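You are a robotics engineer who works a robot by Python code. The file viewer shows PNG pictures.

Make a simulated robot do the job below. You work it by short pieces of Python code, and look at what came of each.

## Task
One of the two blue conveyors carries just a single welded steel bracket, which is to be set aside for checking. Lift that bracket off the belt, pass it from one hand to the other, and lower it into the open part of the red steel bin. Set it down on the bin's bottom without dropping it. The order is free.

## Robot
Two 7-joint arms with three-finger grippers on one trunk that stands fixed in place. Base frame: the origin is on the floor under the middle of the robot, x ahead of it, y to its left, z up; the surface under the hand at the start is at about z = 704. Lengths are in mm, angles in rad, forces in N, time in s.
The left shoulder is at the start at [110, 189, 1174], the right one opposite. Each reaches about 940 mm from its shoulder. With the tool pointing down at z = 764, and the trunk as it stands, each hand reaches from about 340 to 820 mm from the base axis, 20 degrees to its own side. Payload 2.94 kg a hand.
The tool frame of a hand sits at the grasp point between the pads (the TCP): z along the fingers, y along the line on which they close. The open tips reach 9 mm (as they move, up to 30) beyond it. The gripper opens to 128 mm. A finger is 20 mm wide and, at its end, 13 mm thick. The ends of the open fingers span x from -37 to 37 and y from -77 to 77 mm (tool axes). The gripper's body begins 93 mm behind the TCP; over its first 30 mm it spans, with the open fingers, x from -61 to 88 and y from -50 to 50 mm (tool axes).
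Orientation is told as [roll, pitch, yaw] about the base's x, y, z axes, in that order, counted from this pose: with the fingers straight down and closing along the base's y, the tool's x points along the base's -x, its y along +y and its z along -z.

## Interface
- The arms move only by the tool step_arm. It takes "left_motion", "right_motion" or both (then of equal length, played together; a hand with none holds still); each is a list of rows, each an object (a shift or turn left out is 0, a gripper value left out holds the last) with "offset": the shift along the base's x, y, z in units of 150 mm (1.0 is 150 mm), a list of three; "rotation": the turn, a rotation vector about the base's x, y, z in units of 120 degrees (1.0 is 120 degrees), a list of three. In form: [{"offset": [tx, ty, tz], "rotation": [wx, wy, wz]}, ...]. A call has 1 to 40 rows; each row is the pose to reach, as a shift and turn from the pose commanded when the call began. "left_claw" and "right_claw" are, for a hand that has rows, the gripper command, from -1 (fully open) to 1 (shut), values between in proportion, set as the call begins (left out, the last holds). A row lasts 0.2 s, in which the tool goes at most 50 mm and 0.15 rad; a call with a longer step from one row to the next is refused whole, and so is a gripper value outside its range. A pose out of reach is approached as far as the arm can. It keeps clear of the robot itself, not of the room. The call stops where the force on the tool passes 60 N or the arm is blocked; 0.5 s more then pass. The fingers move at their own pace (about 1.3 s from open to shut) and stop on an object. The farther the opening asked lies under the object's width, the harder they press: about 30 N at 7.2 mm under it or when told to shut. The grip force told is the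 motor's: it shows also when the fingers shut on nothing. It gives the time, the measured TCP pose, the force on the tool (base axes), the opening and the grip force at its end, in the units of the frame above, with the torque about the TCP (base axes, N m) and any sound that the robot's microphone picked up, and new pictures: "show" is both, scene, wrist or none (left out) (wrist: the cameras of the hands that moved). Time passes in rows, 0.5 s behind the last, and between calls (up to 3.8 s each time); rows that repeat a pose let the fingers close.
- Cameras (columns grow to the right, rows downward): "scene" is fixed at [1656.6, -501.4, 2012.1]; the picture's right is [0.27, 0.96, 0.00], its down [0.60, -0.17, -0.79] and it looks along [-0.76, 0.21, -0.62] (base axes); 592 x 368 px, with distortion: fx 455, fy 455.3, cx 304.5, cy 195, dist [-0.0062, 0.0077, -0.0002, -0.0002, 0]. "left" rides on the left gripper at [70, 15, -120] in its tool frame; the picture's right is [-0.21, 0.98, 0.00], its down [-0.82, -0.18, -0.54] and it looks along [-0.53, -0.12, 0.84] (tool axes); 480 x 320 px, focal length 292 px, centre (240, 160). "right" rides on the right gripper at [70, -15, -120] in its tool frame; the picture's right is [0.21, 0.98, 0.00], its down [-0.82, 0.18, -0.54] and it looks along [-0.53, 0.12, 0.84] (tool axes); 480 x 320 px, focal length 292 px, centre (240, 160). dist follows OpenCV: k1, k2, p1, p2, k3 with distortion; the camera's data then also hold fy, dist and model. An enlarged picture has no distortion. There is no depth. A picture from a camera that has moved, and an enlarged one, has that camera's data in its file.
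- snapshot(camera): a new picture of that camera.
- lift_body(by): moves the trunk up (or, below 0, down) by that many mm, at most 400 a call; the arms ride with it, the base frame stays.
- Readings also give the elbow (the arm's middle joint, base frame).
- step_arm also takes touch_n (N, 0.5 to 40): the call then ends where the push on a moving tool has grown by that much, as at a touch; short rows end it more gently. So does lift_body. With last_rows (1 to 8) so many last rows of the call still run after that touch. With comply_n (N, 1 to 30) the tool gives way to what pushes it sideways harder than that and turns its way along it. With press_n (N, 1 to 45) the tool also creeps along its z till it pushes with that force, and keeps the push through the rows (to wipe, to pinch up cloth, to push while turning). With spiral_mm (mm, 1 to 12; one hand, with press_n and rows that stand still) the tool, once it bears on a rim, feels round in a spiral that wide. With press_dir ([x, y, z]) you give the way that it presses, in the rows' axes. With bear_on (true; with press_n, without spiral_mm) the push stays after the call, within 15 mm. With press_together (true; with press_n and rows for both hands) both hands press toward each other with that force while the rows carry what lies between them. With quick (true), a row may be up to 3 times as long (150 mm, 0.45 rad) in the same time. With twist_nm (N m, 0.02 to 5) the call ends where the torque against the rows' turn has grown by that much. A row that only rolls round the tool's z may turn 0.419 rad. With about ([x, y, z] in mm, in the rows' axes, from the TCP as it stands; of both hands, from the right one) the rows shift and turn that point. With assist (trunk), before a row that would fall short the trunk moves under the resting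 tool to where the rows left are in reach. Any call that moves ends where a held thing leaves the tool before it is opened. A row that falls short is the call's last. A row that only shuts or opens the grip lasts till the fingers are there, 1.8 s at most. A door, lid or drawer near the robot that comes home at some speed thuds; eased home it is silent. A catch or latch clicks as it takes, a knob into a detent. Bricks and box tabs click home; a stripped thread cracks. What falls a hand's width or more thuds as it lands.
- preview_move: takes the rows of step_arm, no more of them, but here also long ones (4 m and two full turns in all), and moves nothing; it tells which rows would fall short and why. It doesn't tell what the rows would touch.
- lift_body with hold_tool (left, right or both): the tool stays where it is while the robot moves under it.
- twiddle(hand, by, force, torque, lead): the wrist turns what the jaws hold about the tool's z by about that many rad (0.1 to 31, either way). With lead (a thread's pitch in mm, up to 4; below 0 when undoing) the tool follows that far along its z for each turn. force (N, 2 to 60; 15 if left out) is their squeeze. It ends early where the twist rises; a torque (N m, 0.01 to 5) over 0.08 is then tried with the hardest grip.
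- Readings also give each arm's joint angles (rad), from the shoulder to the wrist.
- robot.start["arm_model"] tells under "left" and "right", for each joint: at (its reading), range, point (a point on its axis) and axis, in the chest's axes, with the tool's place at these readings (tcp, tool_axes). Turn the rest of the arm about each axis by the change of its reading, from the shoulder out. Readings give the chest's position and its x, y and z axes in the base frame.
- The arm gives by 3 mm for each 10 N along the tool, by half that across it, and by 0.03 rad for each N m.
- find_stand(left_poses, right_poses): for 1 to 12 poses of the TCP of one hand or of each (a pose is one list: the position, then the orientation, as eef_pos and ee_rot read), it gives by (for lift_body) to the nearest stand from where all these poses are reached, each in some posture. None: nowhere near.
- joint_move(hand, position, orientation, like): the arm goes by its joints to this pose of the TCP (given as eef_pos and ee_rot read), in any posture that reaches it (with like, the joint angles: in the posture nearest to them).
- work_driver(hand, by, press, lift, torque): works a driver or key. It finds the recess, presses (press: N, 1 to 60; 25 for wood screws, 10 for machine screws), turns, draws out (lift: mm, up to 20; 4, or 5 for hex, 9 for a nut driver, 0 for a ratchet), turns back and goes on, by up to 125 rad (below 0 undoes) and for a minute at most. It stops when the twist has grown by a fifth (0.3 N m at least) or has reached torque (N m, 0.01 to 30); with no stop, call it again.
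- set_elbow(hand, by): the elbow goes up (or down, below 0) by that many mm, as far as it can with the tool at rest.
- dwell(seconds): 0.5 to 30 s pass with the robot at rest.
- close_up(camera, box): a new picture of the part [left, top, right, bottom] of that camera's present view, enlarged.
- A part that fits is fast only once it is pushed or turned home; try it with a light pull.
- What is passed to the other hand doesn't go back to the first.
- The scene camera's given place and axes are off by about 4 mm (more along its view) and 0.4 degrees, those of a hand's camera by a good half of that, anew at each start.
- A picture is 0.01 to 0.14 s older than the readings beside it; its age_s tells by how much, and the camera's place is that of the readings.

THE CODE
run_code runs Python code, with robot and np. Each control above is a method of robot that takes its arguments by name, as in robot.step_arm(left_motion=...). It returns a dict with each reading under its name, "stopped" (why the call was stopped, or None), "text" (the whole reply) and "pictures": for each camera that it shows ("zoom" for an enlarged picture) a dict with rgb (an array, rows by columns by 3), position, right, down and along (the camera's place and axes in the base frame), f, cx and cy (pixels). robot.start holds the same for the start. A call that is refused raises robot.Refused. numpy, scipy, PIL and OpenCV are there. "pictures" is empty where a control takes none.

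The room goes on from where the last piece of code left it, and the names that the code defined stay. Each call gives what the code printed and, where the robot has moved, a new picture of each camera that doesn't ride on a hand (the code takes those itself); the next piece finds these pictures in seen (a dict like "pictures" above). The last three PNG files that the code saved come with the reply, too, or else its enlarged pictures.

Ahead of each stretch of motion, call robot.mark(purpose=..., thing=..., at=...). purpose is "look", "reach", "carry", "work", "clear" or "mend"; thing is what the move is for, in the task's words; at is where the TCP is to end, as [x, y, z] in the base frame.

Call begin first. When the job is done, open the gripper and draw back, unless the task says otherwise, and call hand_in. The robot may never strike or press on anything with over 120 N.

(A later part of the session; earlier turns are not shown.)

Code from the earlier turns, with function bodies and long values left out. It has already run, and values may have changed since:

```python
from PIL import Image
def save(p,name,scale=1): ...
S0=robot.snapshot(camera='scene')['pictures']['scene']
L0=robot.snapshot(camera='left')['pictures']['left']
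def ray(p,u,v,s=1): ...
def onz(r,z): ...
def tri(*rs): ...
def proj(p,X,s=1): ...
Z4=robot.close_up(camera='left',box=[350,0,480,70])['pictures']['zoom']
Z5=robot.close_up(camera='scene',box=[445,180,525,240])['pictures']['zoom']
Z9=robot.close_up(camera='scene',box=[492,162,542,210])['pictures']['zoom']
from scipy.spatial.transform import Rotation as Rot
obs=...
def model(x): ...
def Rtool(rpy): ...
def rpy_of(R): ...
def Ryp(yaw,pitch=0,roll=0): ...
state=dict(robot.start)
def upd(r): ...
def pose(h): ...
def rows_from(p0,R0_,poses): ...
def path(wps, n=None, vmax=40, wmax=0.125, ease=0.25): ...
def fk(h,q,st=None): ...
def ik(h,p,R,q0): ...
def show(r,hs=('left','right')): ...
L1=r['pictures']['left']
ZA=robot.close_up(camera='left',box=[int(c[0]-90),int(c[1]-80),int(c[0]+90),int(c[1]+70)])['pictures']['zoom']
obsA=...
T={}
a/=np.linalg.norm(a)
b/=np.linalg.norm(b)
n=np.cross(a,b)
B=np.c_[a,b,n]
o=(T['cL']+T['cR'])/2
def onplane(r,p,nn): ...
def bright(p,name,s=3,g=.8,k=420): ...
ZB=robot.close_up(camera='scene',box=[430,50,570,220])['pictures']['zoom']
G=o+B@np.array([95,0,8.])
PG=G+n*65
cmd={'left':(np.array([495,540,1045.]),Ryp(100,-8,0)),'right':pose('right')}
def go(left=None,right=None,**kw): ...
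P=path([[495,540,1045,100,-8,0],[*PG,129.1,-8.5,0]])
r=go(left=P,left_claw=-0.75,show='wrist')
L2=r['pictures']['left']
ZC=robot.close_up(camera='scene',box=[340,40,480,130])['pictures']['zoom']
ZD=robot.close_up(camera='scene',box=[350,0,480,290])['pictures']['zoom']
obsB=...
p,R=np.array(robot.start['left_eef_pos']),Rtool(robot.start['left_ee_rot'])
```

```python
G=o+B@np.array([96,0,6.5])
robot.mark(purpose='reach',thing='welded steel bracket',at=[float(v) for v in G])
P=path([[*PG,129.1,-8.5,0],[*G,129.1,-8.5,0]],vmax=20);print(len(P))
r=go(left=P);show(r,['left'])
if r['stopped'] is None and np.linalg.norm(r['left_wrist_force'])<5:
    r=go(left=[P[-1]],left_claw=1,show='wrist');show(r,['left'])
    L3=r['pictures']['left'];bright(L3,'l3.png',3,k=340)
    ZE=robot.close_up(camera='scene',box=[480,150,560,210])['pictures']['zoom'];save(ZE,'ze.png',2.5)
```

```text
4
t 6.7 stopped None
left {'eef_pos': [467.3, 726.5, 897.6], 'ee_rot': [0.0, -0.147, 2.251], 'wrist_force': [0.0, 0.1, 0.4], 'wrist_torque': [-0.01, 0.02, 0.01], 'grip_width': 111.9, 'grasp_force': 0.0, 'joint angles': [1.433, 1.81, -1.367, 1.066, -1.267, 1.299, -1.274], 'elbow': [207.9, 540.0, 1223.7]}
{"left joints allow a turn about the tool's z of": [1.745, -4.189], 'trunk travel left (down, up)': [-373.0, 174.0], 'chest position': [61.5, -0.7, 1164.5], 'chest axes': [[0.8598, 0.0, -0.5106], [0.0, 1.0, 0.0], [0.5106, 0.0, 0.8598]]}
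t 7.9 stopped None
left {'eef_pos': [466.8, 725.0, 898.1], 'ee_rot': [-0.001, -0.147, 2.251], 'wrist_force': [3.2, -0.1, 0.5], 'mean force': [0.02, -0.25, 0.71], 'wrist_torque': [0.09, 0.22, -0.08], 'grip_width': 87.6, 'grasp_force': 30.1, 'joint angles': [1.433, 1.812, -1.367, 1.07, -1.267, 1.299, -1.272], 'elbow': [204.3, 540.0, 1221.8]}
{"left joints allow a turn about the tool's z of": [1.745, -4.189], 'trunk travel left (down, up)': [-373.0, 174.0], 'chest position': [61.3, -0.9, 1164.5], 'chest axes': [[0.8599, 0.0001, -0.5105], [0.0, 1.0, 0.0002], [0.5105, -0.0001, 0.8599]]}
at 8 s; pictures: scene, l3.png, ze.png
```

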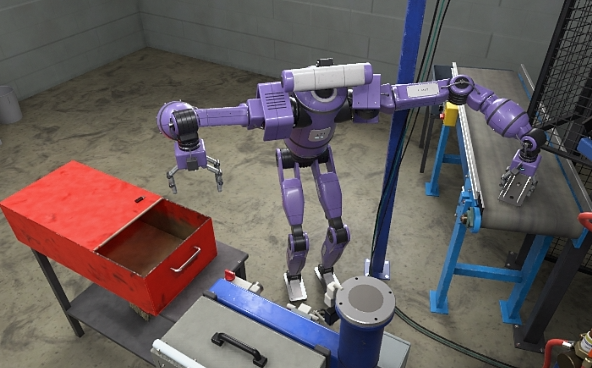

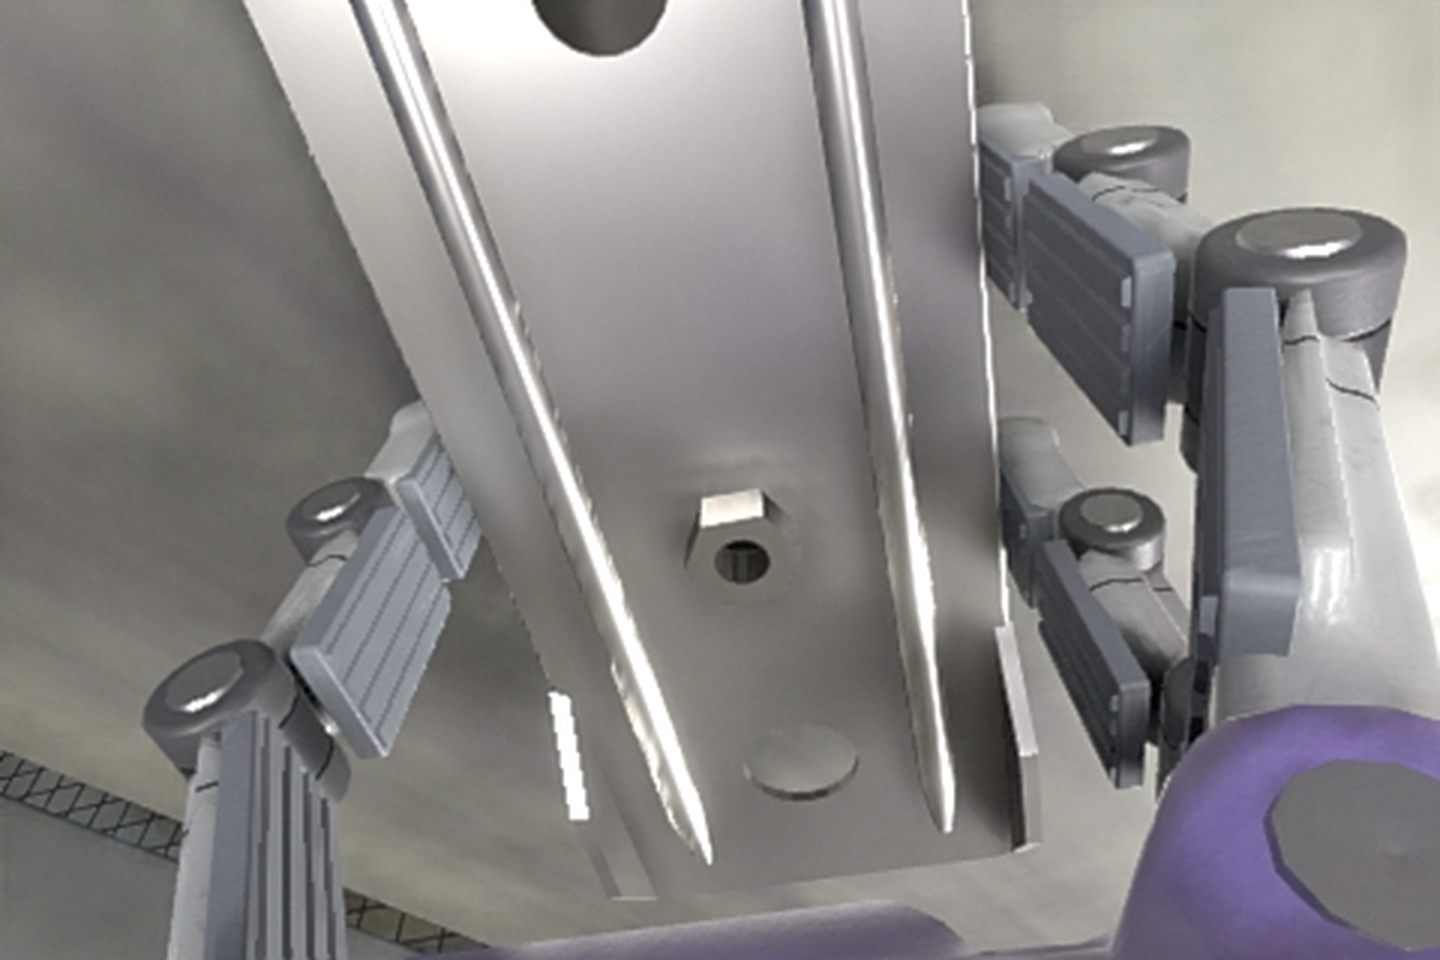

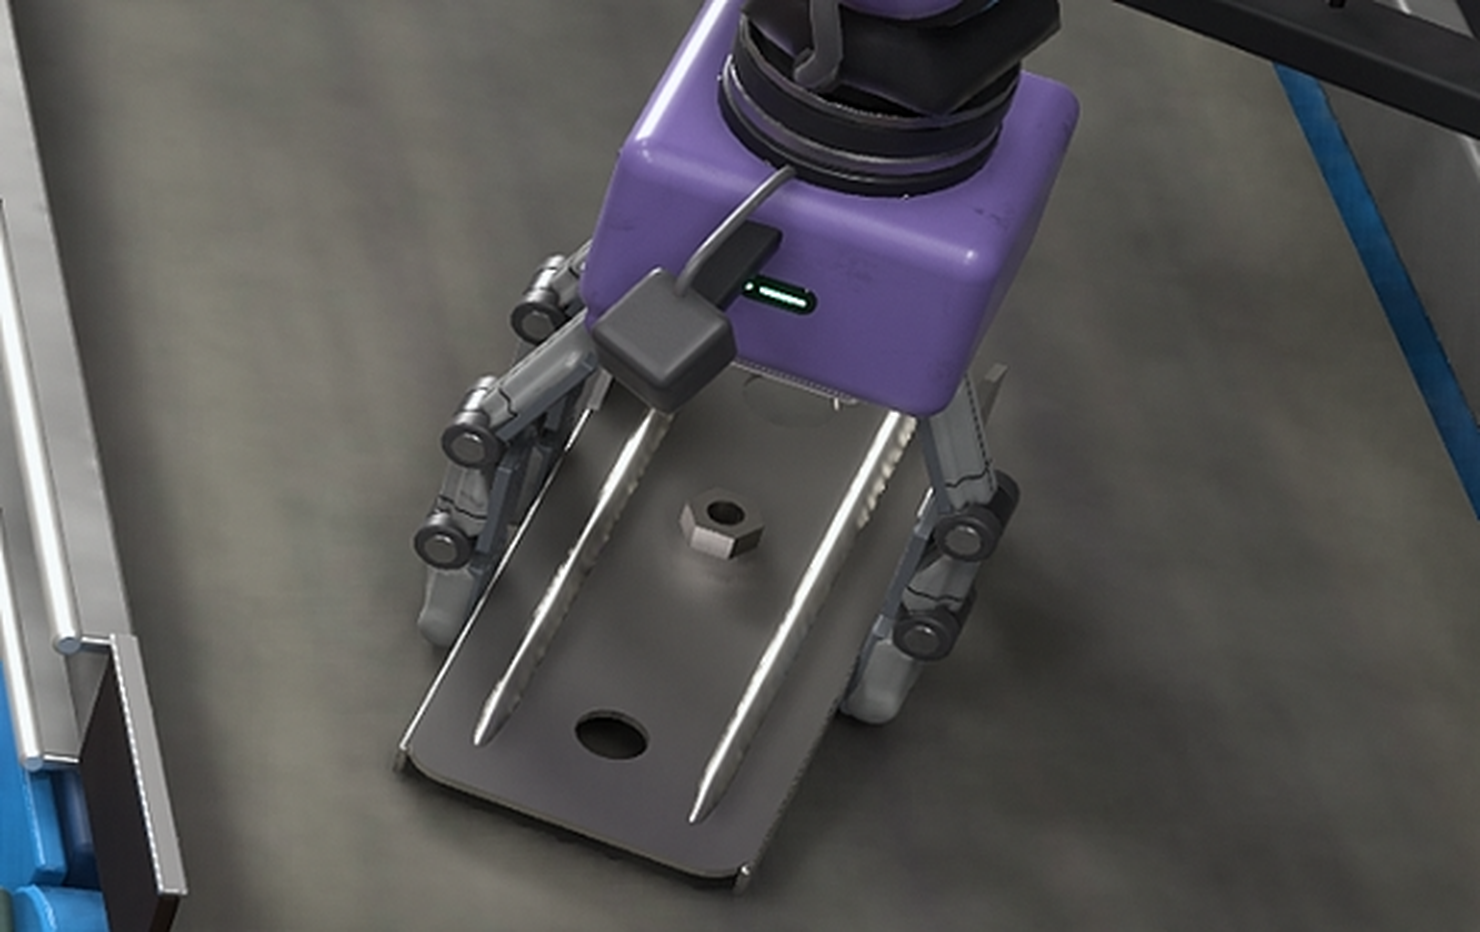

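```python
from scipy.spatial.transform import Slerp
def ease_u(n,ease=.25):
    t=(np.arange(n)+.5)/n;v=np.minimum(1,np.minimum(t,1-t)/ease+0.1);return np.minimum(1,np.cumsum(v)/v.sum())
def line(a_,b_,n,ease=.25):
    s=Slerp([0,1],Rot.from_matrix([a_[1],b_[1]]))
    return [(np.array(a_[0])*(1-u)+np.array(b_[0])*u,s(u).as_matrix()) for u in ease_u(n,ease)]
def sim(h,P,q=None,every=1):
    q=np.array(state[h+'_joint angles']) if q is None else q
    for i,(p,R) in enumerate(P):
        q,e=ik(h,p,R,q)
        if i%every==0 or i==len(P)-1:
            J=fk(h,q)[2];print(i,p.round(),q,round(e,2),'elb',J[3].round(),'wr',J[5].round())
    return q
pL,RL=pose('left')
BinL=(RL.T@(o+B@np.array([0,0,1.])-pL),RL.T@B)
corn=np.array([[0,44,-11],[0,-44,-11],[214,46,5],[214,-46,5],[197,46,-42],[197,-46,-42],[200,46,15],[200,-46,15],[0,44,0],[0,-44,0]],float)
HL=np.array([450,-50,1070.])
PL=path([[*G,129.1,-8.5,0],[478,708,975,129,-8.5,0],[550,490,1045,116,10,0],[*HL,90,90,0]],vmax=40,wmax=.12,ease=.2);print(len(PL))
sim('left',PL)
for p,R in PL[:16]:
    W=(corn@BinL[1].T+BinL[0])@R.T+p;print(W[:,2].min().round(),(((W[:,:2]-[326,800])@[.516,-.857]).min()).round(),W[:,2].max().round())
HRp=(np.array([450,-175,1010.]),Ryp(-90,90,0))
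PR=line(cmd['right'],HRp,22)
q=sim('right',PR,every=2)
PB=path([[450,-80,1010,-90,90,0],[420,-380,1030,-70,45,0],[335,-667,980,-45,0,0],[335,-667,740,-45,0,0]])
q=sim('right',PB,q,every=2)
PRf=[cmd['right']]*(len(PL)-len(PR))+PR
print(robot.preview_move(left_motion=rows_from(*cmd['left'],PL),right_motion=rows_from(*cmd['right'],PRf))['text'])
```

```text
27
0 [467. 726. 906.] [ 1.39  1.81 -1.3   1.06 -1.28  1.33 -1.28] 0.0 elb [ 204.  538. 1223.] wr [ 489.  699. 1142.]
1 [469. 724. 923.] [ 1.37  1.82 -1.22  1.07 -1.31  1.37 -1.27] 0.0 elb [ 201.  538. 1226.] wr [ 491.  697. 1158.]
2 [472. 719. 946.] [ 1.35  1.84 -1.14  1.08 -1.34  1.43 -1.26] 0.0 elb [ 198.  538. 1232.] wr [ 494.  692. 1182.]
3 [477. 711. 971.] [ 1.34  1.85 -1.06  1.09 -1.37  1.5  -1.24] 0.0 elb [ 196.  538. 1236.] wr [ 499.  683. 1206.]
4 [485. 695. 988.] [ 1.34  1.85 -0.98  1.12 -1.4   1.55 -1.2 ] 0.0 elb [ 195.  537. 1239.] wr [ 506.  669. 1224.]
5 [ 498.  668. 1004.] [ 1.33  1.85 -0.9   1.18 -1.39  1.59 -1.16] 0.0 elb [ 195.  537. 1241.] wr [ 514.  647. 1241.]
6 [ 513.  632. 1018.] [ 1.32  1.85 -0.83  1.25 -1.37  1.61 -1.12] 0.0 elb [ 195.  536. 1243.] wr [ 522.  620. 1255.]
7 [ 529.  592. 1029.] [ 1.31  1.85 -0.76  1.31 -1.34  1.62 -1.08] 0.0 elb [ 197.  536. 1242.] wr [ 528.  592. 1266.]
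8 [ 541.  550. 1037.] [ 1.29  1.84 -0.7   1.38 -1.29  1.61 -1.05] 0.0 elb [ 198.  536. 1241.] wr [ 533.  564. 1274.]
9 [ 549.  509. 1043.] [ 1.27  1.83 -0.64  1.45 -1.23  1.59 -1.01] 0.0 elb [ 198.  536. 1241.] wr [ 534.  539. 1279.]
10 [ 550.  472. 1047.] [ 1.23  1.85 -0.59  1.53 -1.16  1.54 -0.98] 0.0 elb [ 194.  536. 1244.] wr [ 529.  517. 1279.]
11 [ 550.  436. 1050.] [ 1.19  1.86 -0.55  1.6  -1.1   1.48 -0.96] 0.0 elb [ 191.  536. 1247.] wr [ 524.  496. 1279.]
12 [ 549.  400. 1053.] [ 1.15  1.86 -0.51  1.66 -1.03  1.42 -0.94] 0.0 elb [ 189.  536. 1248.] wr [ 519.  476. 1276.]
13 [ 548.  363. 1055.] [ 1.12  1.86 -0.47  1.72 -0.97  1.36 -0.93] 0.0 elb [ 188.  537. 1247.] wr [ 515.  456. 1272.]
14 [ 546.  326. 1058.] [ 1.08  1.85 -0.43  1.78 -0.91  1.29 -0.93] 0.0 elb [ 189.  537. 1244.] wr [ 511.  437. 1265.]
15 [ 543.  289. 1060.] [ 1.05  1.83 -0.39  1.83 -0.86  1.22 -0.92] 0.0 elb [ 192.  538. 1238.] wr [ 507.  418. 1256.]
16 [ 539.  251. 1062.] [ 1.01  1.8  -0.35  1.89 -0.82  1.15 -0.92] 0.0 elb [ 196.  539. 1226.] wr [ 503.  399. 1245.]
17 [ 534.  214. 1064.] [ 0.98  1.75 -0.31  1.94 -0.8   1.08 -0.91] 0.0 elb [ 203.  540. 1209.] wr [ 499.  379. 1231.]
18 [ 527.  176. 1066.] [ 0.97  1.68 -0.28  1.99 -0.79  1.01 -0.9 ] 0.0 elb [ 212.  541. 1186.] wr [ 495.  358. 1215.]
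19 [ 519.  138. 1067.] [ 0.96  1.6  -0.27  2.05 -0.79  0.94 -0.89] 0.0 elb [ 223.  538. 1159.] wr [ 490.  336. 1196.]
20 [ 508.   99. 1068.] [ 0.96  1.51 -0.28  2.1  -0.8   0.86 -0.89] 0.0 elb [ 235.  533. 1128.] wr [ 484.  311. 1174.]
21 [ 496.   61. 1069.] [ 0.97  1.41 -0.3   2.15 -0.83  0.78 -0.89] 0.0 elb [ 247.  523. 1094.] wr [ 478.  284. 1150.]
22 [ 483.   24. 1070.] [ 0.97  1.3  -0.34  2.19 -0.85  0.7  -0.9 ] 0.0 elb [ 259.  510. 1060.] wr [ 470.  255. 1125.]
23 [ 471.   -5. 1070.] [ 0.97  1.21 -0.38  2.21 -0.87  0.64 -0.92] 0.0 elb [ 267.  495. 1031.] wr [ 463.  230. 1104.]
24 [ 461.  -27. 1070.] [ 0.97  1.14 -0.41  2.23 -0.89  0.59 -0.95] 0.0 elb [ 273.  481. 1008.] wr [ 457.  210. 1087.]
25 [ 454.  -42. 1070.] [ 0.97  1.09 -0.44  2.24 -0.9   0.56 -0.97] 0.0 elb [276. 471. 993.] wr [ 452.  196. 1076.]
26 [ 450.  -50. 1070.] [ 0.97  1.07 -0.46  2.24 -0.9   0.54 -0.99] 0.0 elb [278. 466. 985.] wr [ 450.  188. 1070.]
874.0 12.0 931.0
891.0 15.0 948.0
914.0 21.0 971.0
939.0 30.0 996.0
955.0 48.0 1012.0
968.0 79.0 1025.0
976.0 118.0 1033.0
981.0 162.0 1038.0
982.0 205.0 1039.0
981.0 243.0 1050.0
979.0 275.0 1060.0
976.0 307.0 1070.0
973.0 340.0 1080.0
969.0 374.0 1089.0
966.0 408.0 1099.0
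963.0 443.0 1109.0
0 [ 425. -521. 1116.] [-0.07  1.7   1.05  1.66  1.76 -2.01  0.23] 0.0 elb [ 125. -557. 1210.] wr [ 428. -524. 1354.]
2 [ 427. -503. 1110.] [-0.03  1.73  0.97  1.64  1.85 -2.01  0.32] 0.0 elb [ 135. -555. 1217.] wr [ 444. -522. 1347.]
4 [ 429. -470. 1100.] [ 0.07  1.78  0.78  1.6   2.02 -1.99  0.48] 0.0 elb [ 150. -551. 1226.] wr [ 469. -519. 1330.]
6 [ 432. -430. 1088.] [ 0.15  1.84  0.57  1.57  2.24 -1.91  0.62] 0.0 elb [ 163. -545. 1240.] wr [ 493. -516. 1301.]
8 [ 435. -390. 1076.] [ 0.18  1.91  0.37  1.56  2.48 -1.79  0.71] 0.0 elb [ 173. -537. 1259.] wr [ 509. -514. 1265.]
10 [ 438. -350. 1064.] [ 0.09  2.01  0.26  1.57  2.74 -1.67  0.73] 0.01 elb [ 185. -525. 1281.] wr [ 517. -509. 1223.]
12 [ 440. -310. 1051.] [-0.69  1.98  0.98  1.58  2.86 -1.58  0.85] 0.06 elb [ 190. -529. 1261.] wr [ 515. -499. 1176.]
14 [ 443. -270. 1039.] [-1.15  1.96  1.44  1.69  2.86 -1.43  1.03] 4.36 elb [ 185. -533. 1254.] wr [ 502. -467. 1158.]
16 [ 446. -230. 1027.] [-1.15  1.94  1.45  1.85  2.86 -1.21  1.23] 9.6 elb [ 176. -535. 1256.] wr [ 478. -427. 1152.]
18 [ 448. -197. 1017.] [-1.15  1.92  1.45  2.    2.86 -0.98  1.42] 13.35 elb [ 169. -537. 1257.] wr [ 452. -389. 1148.]
20 [ 450. -179. 1011.] [-1.15  1.91  1.46  2.09  2.86 -0.82  1.54] 15.13 elb [ 166. -538. 1258.] wr [ 435. -366. 1147.]
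21 [ 450. -175. 1010.] [-1.15  1.91  1.46  2.11  2.86 -0.79  1.56] 15.46 elb [ 166. -538. 1258.] wr [ 431. -362. 1147.]
0 [ 450.  -86. 1011.] [-1.15  2.07  1.52  2.21  2.86 -0.52  1.67] 13.52 elb [ 223. -518. 1248.] wr [ 430. -274. 1142.]
2 [ 449. -111. 1015.] [-1.15  2.03  1.5   2.15  2.86 -0.65  1.62] 12.15 elb [ 209. -524. 1251.] wr [ 439. -302. 1144.]
4 [ 447. -153. 1020.] [-1.15  1.98  1.48  2.06  2.86 -0.86  1.55] 9.59 elb [ 190. -531. 1254.] wr [ 453. -349. 1147.]
6 [ 442. -213. 1026.] [-1.15  1.93  1.45  1.91  2.86 -1.12  1.43] 5.49 elb [ 173. -536. 1256.] wr [ 468. -412. 1149.]
8 [ 434. -281. 1029.] [-1.15  1.91  1.4   1.73  2.86 -1.36  1.3 ] 0.25 elb [ 165. -538. 1256.] wr [ 479. -481. 1149.]
10 [ 425. -348. 1030.] [-0.84  1.86  1.17  1.64  2.68 -1.53  1.3 ] 0.0 elb [ 150. -543. 1254.] wr [ 480. -521. 1183.]
12 [ 413. -417. 1029.] [-0.58  1.81  1.01  1.57  2.45 -1.69  1.25] 0.0 elb [ 135. -549. 1242.] wr [ 471. -556. 1214.]
14 [ 390. -501. 1023.] [-0.37  1.69  0.95  1.54  2.12 -1.85  1.11] 0.0 elb [ 108. -559. 1214.] wr [ 443. -592. 1237.]
16 [ 364. -583. 1012.] [-0.27  1.54  1.    1.56  1.77 -1.93  0.87] 0.0 elb [  73. -564. 1173.] wr [ 397. -627. 1244.]
18 [ 343. -645.  997.] [-0.24  1.41  1.06  1.57  1.53 -1.92  0.64] 0.0 elb [  43. -563. 1139.] wr [ 353. -656. 1235.]
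20 [ 335. -667.  978.] [-0.2   1.34  1.05  1.58  1.43 -1.89  0.54] 0.0 elb [  31. -560. 1116.] wr [ 335. -667. 1216.]
22 [ 335. -667.  937.] [-0.16  1.29  0.96  1.59  1.38 -1.83  0.53] 0.0 elb [  27. -556. 1094.] wr [ 335. -667. 1175.]
24 [ 335. -667.  870.] [-0.12  1.22  0.82  1.59  1.31 -1.72  0.52] 0.0 elb [  21. -549. 1067.] wr [ 335. -667. 1108.]
26 [ 335. -667.  806.] [-0.07  1.17  0.68  1.55  1.26 -1.6   0.5 ] 0.0 elb [  21. -543. 1044.] wr [ 335. -667. 1044.]
28 [ 335. -667.  761.] [-0.04  1.15  0.58  1.5   1.22 -1.51  0.48] 0.0 elb [  24. -538. 1029.] wr [ 335. -667.  999.]
30 [ 335. -667.  740.] [-0.02  1.14  0.52  1.47  1.22 -1.46  0.47] 0.0 elb [  27. -537. 1025.] wr [ 335. -667.  978.]
right hand would fall short: row 18, 19, 20, 21, 22, 23, 24, 25, 26, 27 (row 18: the arm would meet the robot's body; short by 4.0 mm and 0.017 rad; another posture of the arm reaches the last pose; with assist the robot looks for a place from which the rows are in reach)
at 8 s; pictures: scene
```

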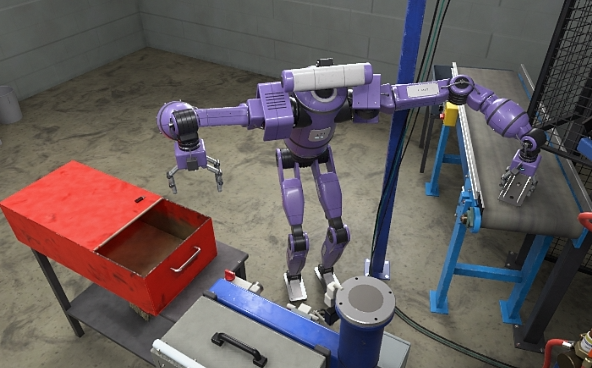

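```python
def hand_poses(C,yaw,pitch,sep=110):
    RR=Ryp(yaw,pitch,0);RLh=RR@np.diag([1,-1,-1.])
    pl=np.array(C,float);pr=pl+RLh@np.array([-60,0,22.])
    return (pl,RLh),(pr,RR),(pr-RR[:,2]*sep,RR)
for C in ([450,-50,1070],[450,-50,1150],[400,-50,1120],[450,50,1120]):
  for yaw in (-90,-105):
    for pitch in (90,75,60):
        hl,hr,hp=hand_poses(C,yaw,pitch)
        PR=line(cmd['right'],hp,16)+line(hp,hr,3)
        t=robot.preview_move(right_motion=rows_from(*cmd['right'],PR))['text']
        print(C,yaw,pitch,t[:150])
```

```text
[450, -50, 1070] -90 90 right hand would fall short: row 11, 12, 13, 14, 15, 16, 17, 18, 19 (row 11: joint 1, 5 at its end (1 is at the shoulder); short by 29.0 mm and 0.192 
[450, -50, 1070] -90 75 every row is in reach
[450, -50, 1070] -90 60 right hand would fall short: row 18, 19 (row 18: the arm would meet the robot's body; short by 25.0 mm and 0.0 rad; another posture of the arm reaches
[450, -50, 1070] -105 90 every row is in reach
[450, -50, 1070] -105 75 every row is in reach
[450, -50, 1070] -105 60 every row is in reach
[450, -50, 1150] -90 90 right hand would fall short: row 11, 12, 13, 14, 15, 16, 17, 18, 19 (row 11: joint 1, 5 at its end (1 is at the shoulder); short by 27.0 mm and 0.192 
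[450, -50, 1150] -90 75 every row is in reach
[450, -50, 1150] -90 60 every row is in reach
[450, -50, 1150] -105 90 every row is in reach
[450, -50, 1150] -105 75 every row is in reach
[450, -50, 1150] -105 60 every row is in reach
[400, -50, 1120] -90 90 every row is in reach
[400, -50, 1120] -90 75 every row is in reach
[400, -50, 1120] -90 60 every row is in reach
[400, -50, 1120] -105 90 every row is in reach
[400, -50, 1120] -105 75 every row is in reach
[400, -50, 1120] -105 60 every row is in reach
[450, 50, 1120] -90 90 right hand would fall short: row 11, 12, 13, 14, 15, 16, 17, 18, 19 (row 11: joint 1, 5 at its end (1 is at the shoulder); short by 35.0 mm and 0.192 
[450, 50, 1120] -90 75 right hand would fall short: row 13, 14, 15, 16, 17, 18, 19 (row 13: joint 1, 5 at its end (1 is at the shoulder); short by 31.0 mm and 0.175 rad; ano
[450, 50, 1120] -90 60 right hand would fall short: row 19 (row 19: the arm would meet the robot's body; short by 10.0 mm and 0.0 rad; another posture of the arm reaches the
[450, 50, 1120] -105 90 right hand would fall short: row 19 (row 19: the arm would meet the robot's body; short by 21.0 mm and 0.0 rad; another posture of the arm reaches the
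[450, 50, 1120] -105 75 right hand would fall short: row 18, 19 (row 18: the arm would meet the robot's body; short by 26.0 mm and 0.0 rad; another posture of the arm reaches
[450, 50, 1120] -105 60 every row is in reach
at 8 s; pictures: scene
```

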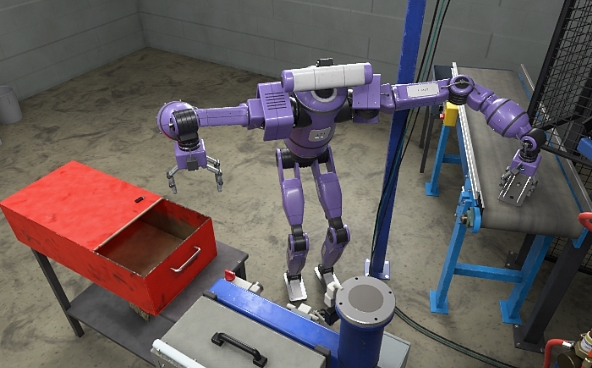

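```python
for C,yaw,pitch in (([430,-70,1110],-105,78),([430,-70,1110],-100,75),([430,-70,1110],-105,85),([420,-60,1100],-102,80)):
    hl,hr,hp=hand_poses(C,yaw,pitch)
    print('==',C,yaw,pitch,np.abs(hl[1]-Ryp(yaw+180,180-pitch,0)).max().round(4))
    PL=path([[*G,129.1,-8.5,0],[482,706,975,129,-8.5,0],[570,490,1045,114,12,0],[*C,yaw+180,180-pitch,0]],vmax=42,wmax=.125,ease=.2)
    PR=line(cmd['right'],hp,21);PRf=[cmd['right']]*(len(PL)-len(PR))+PR;print(len(PL))
    print(robot.preview_move(left_motion=rows_from(*cmd['left'],PL+[hl]*4),right_motion=rows_from(*cmd['right'],PRf+line(hp,hr,4)))['text'])
    PB=path([[*hr[0],yaw,pitch,0],[*hp[0],yaw,pitch,0],[370,-450,1060,-72,35,0],[335,-667,980,-45,0,0],[335,-667,735,-45,0,0]],n=16)
    print(robot.preview_move(right_motion=rows_from(*cmd['right'],PR+line(hp,hr,3)+PB))['text'])
    sim('left',PL,every=3)
    q=sim('right',PR+line(hp,hr,3),every=5)
```

```text
== [430, -70, 1110] -105 78 0.0
27
every row is in reach
every row is in reach
0 [468. 726. 907.] [ 1.39  1.81 -1.3   1.06 -1.28  1.33 -1.28] 0.0 elb [ 204.  538. 1223.] wr [ 490.  699. 1142.]
3 [481. 708. 972.] [ 1.36  1.84 -1.05  1.09 -1.38  1.51 -1.23] 0.0 elb [ 198.  537. 1235.] wr [ 503.  681. 1207.]
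6 [ 528.  625. 1017.] [ 1.36  1.81 -0.83  1.21 -1.4   1.63 -1.13] 0.0 elb [ 207.  535. 1234.] wr [ 534.  617. 1254.]
9 [ 570.  501. 1043.] [ 1.33  1.76 -0.65  1.39 -1.25  1.62 -1.05] 0.0 elb [ 217.  534. 1225.] wr [ 551.  541. 1277.]
12 [ 568.  390. 1063.] [ 1.22  1.77 -0.5   1.57 -1.03  1.49 -1.01] 0.0 elb [ 210.  536. 1225.] wr [ 539.  484. 1280.]
15 [ 558.  277. 1082.] [ 1.12  1.7  -0.36  1.72 -0.84  1.35 -1.  ] 0.0 elb [ 220.  537. 1201.] wr [ 534.  429. 1263.]
18 [ 535.  161. 1097.] [ 1.07  1.51 -0.26  1.86 -0.72  1.19 -1.  ] 0.0 elb [ 247.  529. 1140.] wr [ 531.  365. 1219.]
21 [ 492.   43. 1107.] [ 1.05  1.22 -0.28  2.01 -0.67  0.99 -1.04] 0.0 elb [ 283.  492. 1046.] wr [ 521.  276. 1148.]
24 [ 445.  -47. 1110.] [ 1.03  0.94 -0.39  2.09 -0.65  0.83 -1.15] 0.0 elb [302. 430. 961.] wr [ 499.  183. 1079.]
26 [ 430.  -70. 1110.] [ 1.03  0.86 -0.43  2.1  -0.64  0.79 -1.2 ] 0.0 elb [304. 409. 940.] wr [ 490.  155. 1060.]
0 [ 425. -522. 1117.] [-0.08  1.7   1.06  1.67  1.76 -2.01  0.23] 0.0 elb [ 124. -558. 1210.] wr [ 427. -525. 1355.]
5 [ 418. -452. 1108.] [ 0.06  1.73  0.84  1.62  2.1  -1.99  0.69] 0.0 elb [ 141. -555. 1213.] wr [ 456. -525. 1332.]
10 [ 408. -357. 1097.] [ 0.21  1.57  0.68  1.74  2.42 -1.81  1.32] 0.0 elb [ 132. -561. 1152.] wr [ 447. -521. 1264.]
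15 [ 399. -262. 1085.] [ 0.11  1.28  0.72  2.06  2.49 -1.38  1.86] 0.0 elb [  77. -553. 1059.] wr [ 385. -481. 1176.]
20 [ 393. -207. 1079.] [ 0.01  1.12  0.7   2.3   2.43 -1.03  2.13] 0.0 elb [  31. -536. 1021.] wr [ 333. -432. 1128.]
23 [ 421. -103. 1056.] [ 0.27  1.28  0.27  2.41  2.23 -0.65  2.26] 0.0 elb [ 112. -546. 1041.] wr [ 361. -328. 1105.]
== [430, -70, 1110] -100 75 0.0
27
every row is in reach
every row is in reach
0 [468. 726. 907.] [ 1.39  1.81 -1.3   1.06 -1.28  1.33 -1.28] 0.0 elb [ 204.  538. 1223.] wr [ 490.  699. 1142.]
3 [481. 708. 972.] [ 1.36  1.84 -1.05  1.09 -1.38  1.51 -1.23] 0.0 elb [ 198.  537. 1235.] wr [ 503.  681. 1207.]
6 [ 528.  625. 1017.] [ 1.36  1.81 -0.83  1.21 -1.4   1.63 -1.13] 0.0 elb [ 207.  535. 1234.] wr [ 534.  617. 1254.]
9 [ 570.  501. 1043.] [ 1.33  1.76 -0.65  1.39 -1.25  1.62 -1.05] 0.0 elb [ 217.  534. 1225.] wr [ 551.  541. 1277.]
12 [ 568.  390. 1063.] [ 1.22  1.78 -0.5   1.58 -1.02  1.48 -1.01] 0.0 elb [ 209.  536. 1226.] wr [ 538.  484. 1280.]
15 [ 558.  277. 1082.] [ 1.1   1.72 -0.35  1.73 -0.82  1.32 -1.  ] 0.0 elb [ 215.  537. 1205.] wr [ 530.  431. 1261.]
18 [ 535.  161. 1097.] [ 1.02  1.54 -0.24  1.89 -0.7   1.13 -1.  ] 0.0 elb [ 237.  533. 1144.] wr [ 523.  368. 1215.]
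21 [ 492.   43. 1107.] [ 0.99  1.23 -0.26  2.05 -0.66  0.9  -1.04] 0.0 elb [ 270.  498. 1043.] wr [ 507.  279. 1139.]
24 [ 445.  -47. 1110.] [ 0.97  0.93 -0.37  2.14 -0.66  0.73 -1.17] 0.0 elb [286. 434. 950.] wr [ 480.  185. 1068.]
26 [ 430.  -70. 1110.] [ 0.96  0.84 -0.41  2.15 -0.66  0.69 -1.22] 0.0 elb [286. 411. 926.] wr [ 470.  156. 1048.]
0 [ 425. -522. 1117.] [-0.08  1.7   1.06  1.67  1.76 -2.01  0.23] 0.0 elb [ 124. -558. 1210.] wr [ 427. -524. 1355.]
5 [ 420. -452. 1110.] [ 0.06  1.75  0.83  1.61  2.1  -1.99  0.67] 0.0 elb [ 144. -553. 1220.] wr [ 460. -520. 1335.]
10 [ 415. -359. 1101.] [ 0.24  1.63  0.62  1.71  2.43 -1.83  1.28] 0.0 elb [ 143. -559. 1172.] wr [ 461. -515. 1274.]
15 [ 409. -265. 1092.] [ 0.18  1.36  0.66  1.99  2.52 -1.44  1.84] 0.0 elb [ 102. -557. 1082.] wr [ 411. -480. 1193.]
20 [ 405. -211. 1086.] [ 0.1   1.21  0.66  2.21  2.47 -1.12  2.12] 0.0 elb [  65. -546. 1038.] wr [ 365. -437. 1148.]
23 [ 424. -106. 1058.] [ 0.35  1.32  0.24  2.35  2.29 -0.77  2.23] 0.0 elb [ 132. -547. 1050.] wr [ 384. -333. 1119.]
== [430, -70, 1110] -105 85 0.0
27
every row is in reach
every row is in reach
0 [468. 726. 907.] [ 1.39  1.81 -1.3   1.06 -1.28  1.33 -1.28] 0.0 elb [ 204.  538. 1223.] wr [ 490.  699. 1142.]
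3 [481. 708. 972.] [ 1.36  1.84 -1.05  1.09 -1.38  1.51 -1.23] 0.0 elb [ 198.  537. 1235.] wr [ 503.  681. 1207.]
6 [ 528.  625. 1017.] [ 1.36  1.81 -0.83  1.21 -1.4   1.63 -1.13] 0.0 elb [ 207.  535. 1234.] wr [ 534.  617. 1254.]
9 [ 570.  501. 1043.] [ 1.33  1.76 -0.65  1.39 -1.25  1.62 -1.05] 0.0 elb [ 217.  534. 1225.] wr [ 551.  542. 1277.]
12 [ 568.  390. 1063.] [ 1.23  1.77 -0.5   1.58 -1.04  1.5  -1.  ] 0.0 elb [ 211.  536. 1224.] wr [ 540.  482. 1281.]
15 [ 558.  277. 1082.] [ 1.15  1.69 -0.37  1.73 -0.87  1.37 -0.98] 0.0 elb [ 223.  536. 1200.] wr [ 534.  425. 1267.]
18 [ 535.  161. 1097.] [ 1.11  1.51 -0.28  1.87 -0.77  1.21 -0.96] 0.0 elb [ 251.  527. 1144.] wr [ 531.  359. 1230.]
21 [ 492.   43. 1107.] [ 1.1   1.25 -0.31  2.02 -0.72  1.01 -0.97] 0.0 elb [ 289.  493. 1062.] wr [ 521.  272. 1168.]
24 [ 445.  -47. 1110.] [ 1.1   1.   -0.41  2.1  -0.72  0.84 -1.04] 0.0 elb [314. 440. 988.] wr [ 500.  185. 1106.]
26 [ 430.  -70. 1110.] [ 1.09  0.93 -0.45  2.12 -0.71  0.79 -1.08] 0.0 elb [318. 422. 969.] wr [ 491.  159. 1089.]
0 [ 425. -522. 1117.] [-0.08  1.7   1.06  1.66  1.76 -2.01  0.23] 0.0 elb [ 124. -558. 1210.] wr [ 427. -525. 1355.]
5 [ 418. -450. 1104.] [ 0.07  1.73  0.81  1.61  2.13 -1.99  0.66] 0.0 elb [ 142. -554. 1213.] wr [ 460. -529. 1325.]
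10 [ 409. -354. 1088.] [ 0.21  1.55  0.62  1.72  2.46 -1.8   1.26] 0.0 elb [ 131. -561. 1146.] wr [ 453. -529. 1243.]
15 [ 400. -258. 1071.] [ 0.1   1.24  0.64  2.04  2.55 -1.35  1.75] 0.0 elb [  70. -549. 1046.] wr [ 388. -486. 1138.]
20 [ 395. -202. 1062.] [ 0.    1.07  0.59  2.28  2.51 -0.98  1.96] 0.0 elb [  20. -527. 1003.] wr [ 333. -431. 1083.]
23 [ 423.  -96. 1052.] [ 0.28  1.2   0.19  2.39  2.31 -0.61  2.1 ] 0.0 elb [ 105. -536. 1011.] wr [ 362. -325. 1073.]
== [420, -60, 1100] -102 80 0.0
26
every row is in reach
every row is in reach
0 [468. 726. 907.] [ 1.39  1.81 -1.29  1.06 -1.28  1.33 -1.28] 0.0 elb [ 204.  538. 1223.] wr [ 490.  699. 1142.]
3 [482. 707. 974.] [ 1.36  1.84 -1.05  1.09 -1.39  1.52 -1.23] 0.0 elb [ 199.  537. 1235.] wr [ 504.  679. 1210.]
6 [ 533.  616. 1020.] [ 1.37  1.81 -0.82  1.23 -1.39  1.63 -1.13] 0.0 elb [ 208.  535. 1234.] wr [ 536.  611. 1258.]
9 [ 570.  490. 1045.] [ 1.33  1.77 -0.64  1.41 -1.22  1.61 -1.05] 0.0 elb [ 216.  534. 1226.] wr [ 550.  535. 1278.]
12 [ 567.  375. 1063.] [ 1.2   1.78 -0.49  1.6  -0.99  1.46 -1.01] 0.0 elb [ 209.  536. 1226.] wr [ 537.  477. 1277.]
15 [ 553.  259. 1079.] [ 1.09  1.7  -0.34  1.76 -0.8   1.29 -1.01] 0.0 elb [ 217.  538. 1200.] wr [ 528.  420. 1253.]
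18 [ 522.  140. 1091.] [ 1.01  1.5  -0.25  1.93 -0.69  1.1  -1.02] 0.0 elb [ 242.  530. 1131.] wr [ 519.  351. 1201.]
21 [ 469.   20. 1099.] [ 0.99  1.18 -0.29  2.09 -0.67  0.88 -1.07] 0.0 elb [ 274.  489. 1026.] wr [ 498.  255. 1122.]
24 [ 426.  -52. 1100.] [ 0.97  0.94 -0.4   2.16 -0.67  0.75 -1.16] 0.0 elb [286. 437. 953.] wr [ 472.  179. 1065.]
25 [ 420.  -60. 1100.] [ 0.97  0.91 -0.42  2.17 -0.67  0.73 -1.18] 0.0 elb [286. 430. 945.] wr [ 469.  169. 1059.]
0 [ 425. -521. 1117.] [-0.08  1.7   1.06  1.67  1.76 -2.01  0.23] 0.0 elb [ 124. -558. 1210.] wr [ 427. -524. 1355.]
5 [ 417. -449. 1105.] [ 0.06  1.74  0.82  1.63  2.11 -1.99  0.68] 0.0 elb [ 142. -554. 1214.] wr [ 458. -522. 1328.]
10 [ 407. -352. 1089.] [ 0.21  1.58  0.63  1.74  2.44 -1.8   1.28] 0.0 elb [ 134. -561. 1154.] wr [ 453. -517. 1254.]
15 [ 397. -254. 1073.] [ 0.12  1.29  0.65  2.05  2.52 -1.38  1.79] 0.0 elb [  80. -553. 1060.] wr [ 394. -476. 1158.]
20 [ 391. -197. 1064.] [ 0.02  1.13  0.61  2.28  2.47 -1.03  2.03] 0.0 elb [  35. -536. 1018.] wr [ 342. -427. 1105.]
23 [ 413.  -91. 1045.] [ 0.3   1.25  0.19  2.4   2.27 -0.66  2.16] 0.0 elb [ 116. -541. 1028.] wr [ 365. -321. 1086.]
at 8 s; pictures: scene
```

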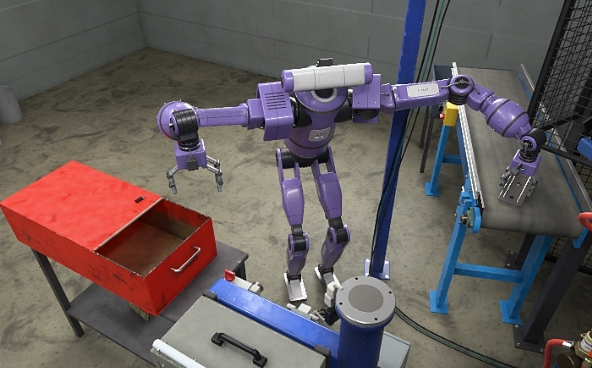

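```python
C,yaw,pitch=[430,-70,1110],-105,80
hl,hr,hp=hand_poses(C,yaw,pitch)
robot.mark(purpose='carry',thing='welded steel bracket',at=C)
P=path([[*G,129.1,-8.5,0],[482,707,965,129,-8.5,0]],vmax=18);print(len(P))
r=go(left=P,show='wrist');show(r,['left'])
L4=r['pictures']['left'];bright(L4,'l4.png',3,k=340)
p,R=pose('left');print(R.T@r['left_wrist_force'],R.T@r['left_wrist_torque'])
```

```text
5
t 9.3 stopped None
left {'eef_pos': [479.5, 706.7, 964.5], 'ee_rot': [0.0, -0.146, 2.252], 'wrist_force': [0.3, 1.2, -4.2], 'wrist_torque': [-0.06, -0.05, -0.01], 'grip_width': 87.6, 'grasp_force': 29.8, 'joint angles': [1.529, 1.848, -1.267, 1.11, -1.354, 1.47, -1.22], 'elbow': [198.0, 536.7, 1239.3]}
{"left joints allow a turn about the tool's z of": [1.745, -4.189], 'trunk travel left (down, up)': [-373.0, 174.0], 'chest position': [61.6, -0.4, 1164.4], 'chest axes': [[0.8597, -0.0002, -0.5108], [0.0, 1.0, -0.0003], [0.5108, 0.0003, 0.8597]]}
[-0.12 -0.99  4.26] [0.   0.08 0.01]
at 9 s; pictures: scene, l4.png
```

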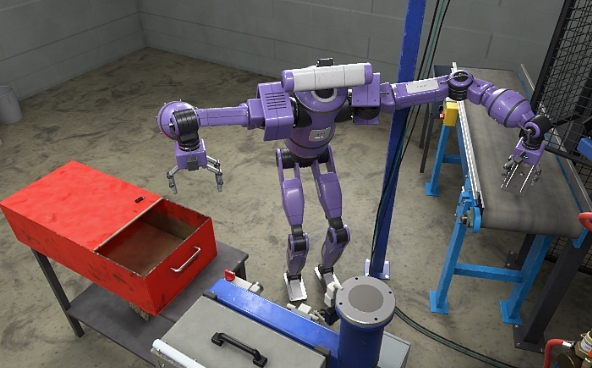

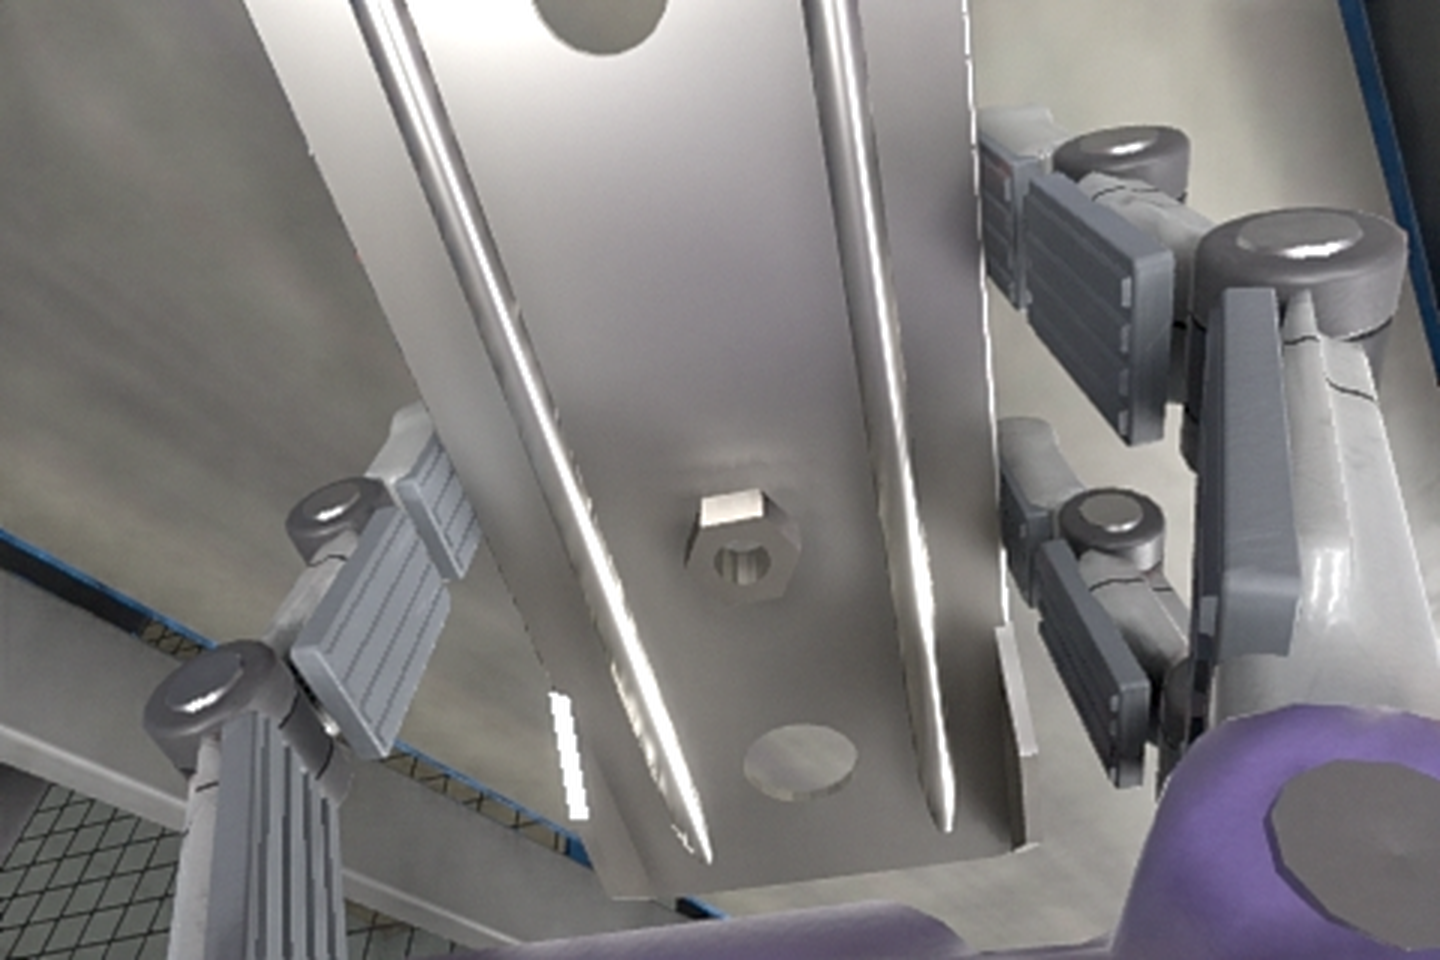

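```python
PL=path([[482,707,965,129,-8.5,0],[580,480,1045,113,12,0],[*C,yaw+180,180-pitch,0]],vmax=42,wmax=.125,ease=.2)
PR=line(cmd['right'],hp,len(PL));print(len(PL))
t=robot.preview_move(left_motion=rows_from(*cmd['left'],PL+[hl]*4),right_motion=rows_from(*cmd['right'],PR+line(hp,hr,4)))['text'];print(t)
if t.startswith('every'):
    robot.mark(purpose='carry',thing='welded steel bracket',at=C)
    r=go(left=PL,right=PR,right_claw=-0.8,show='wrist');show(r)
    L5=r['pictures']['left'];R5=r['pictures']['right'];bright(L5,'l5.png',3,k=320);bright(R5,'r5.png',3,k=320)
    c=proj(S0,hr[0])
    ZF=robot.close_up(camera='scene',box=[int(c[0]-70),int(c[1]-55),int(c[0]+70),int(c[1]+35)])['pictures']['zoom'];save(ZF,'zf.png',2.5)
```

```text
24
every row is in reach
t 14.5 stopped None
left {'eef_pos': [431.5, -69.8, 1108.7], 'ee_rot': [3.138, 1.399, -1.831], 'wrist_force': [0.1, -0.3, -3.5], 'wrist_torque': [0.03, -0.02, 0.01], 'grip_width': 87.6, 'grasp_force': 29.9, 'joint angles': [1.255, 1.122, -0.777, 2.115, -0.175, 0.653, -1.606], 'elbow': [336.1, 451.4, 1037.7]}
right {'eef_pos': [393.9, -205.0, 1071.7], 'ee_rot': [-0.017, 1.4, -1.852], 'wrist_force': [-0.1, 0.2, 0.4], 'wrist_torque': [0.0, -0.01, -0.02], 'grip_width': 115.0, 'grasp_force': 0.1, 'joint angles': [-0.072, 1.173, 0.67, 2.285, 2.534, -0.956, 1.986], 'elbow': [20.1, -541.2, 1046.3]}
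{"left joints allow a turn about the tool's z of": [2.269, -1.745], "right joints allow a turn about the tool's z of": [1.222, -5.061], 'trunk travel left (down, up)': [-373.0, 174.0], 'chest position': [61.8, -0.7, 1164.2], 'chest axes': [[0.8595, -0.0001, -0.5111], [0.0, 1.0, 0.0], [0.5111, 0.0, 0.8595]]}
at 14 s; pictures: scene, l5.png, r5.png, zf.png
```

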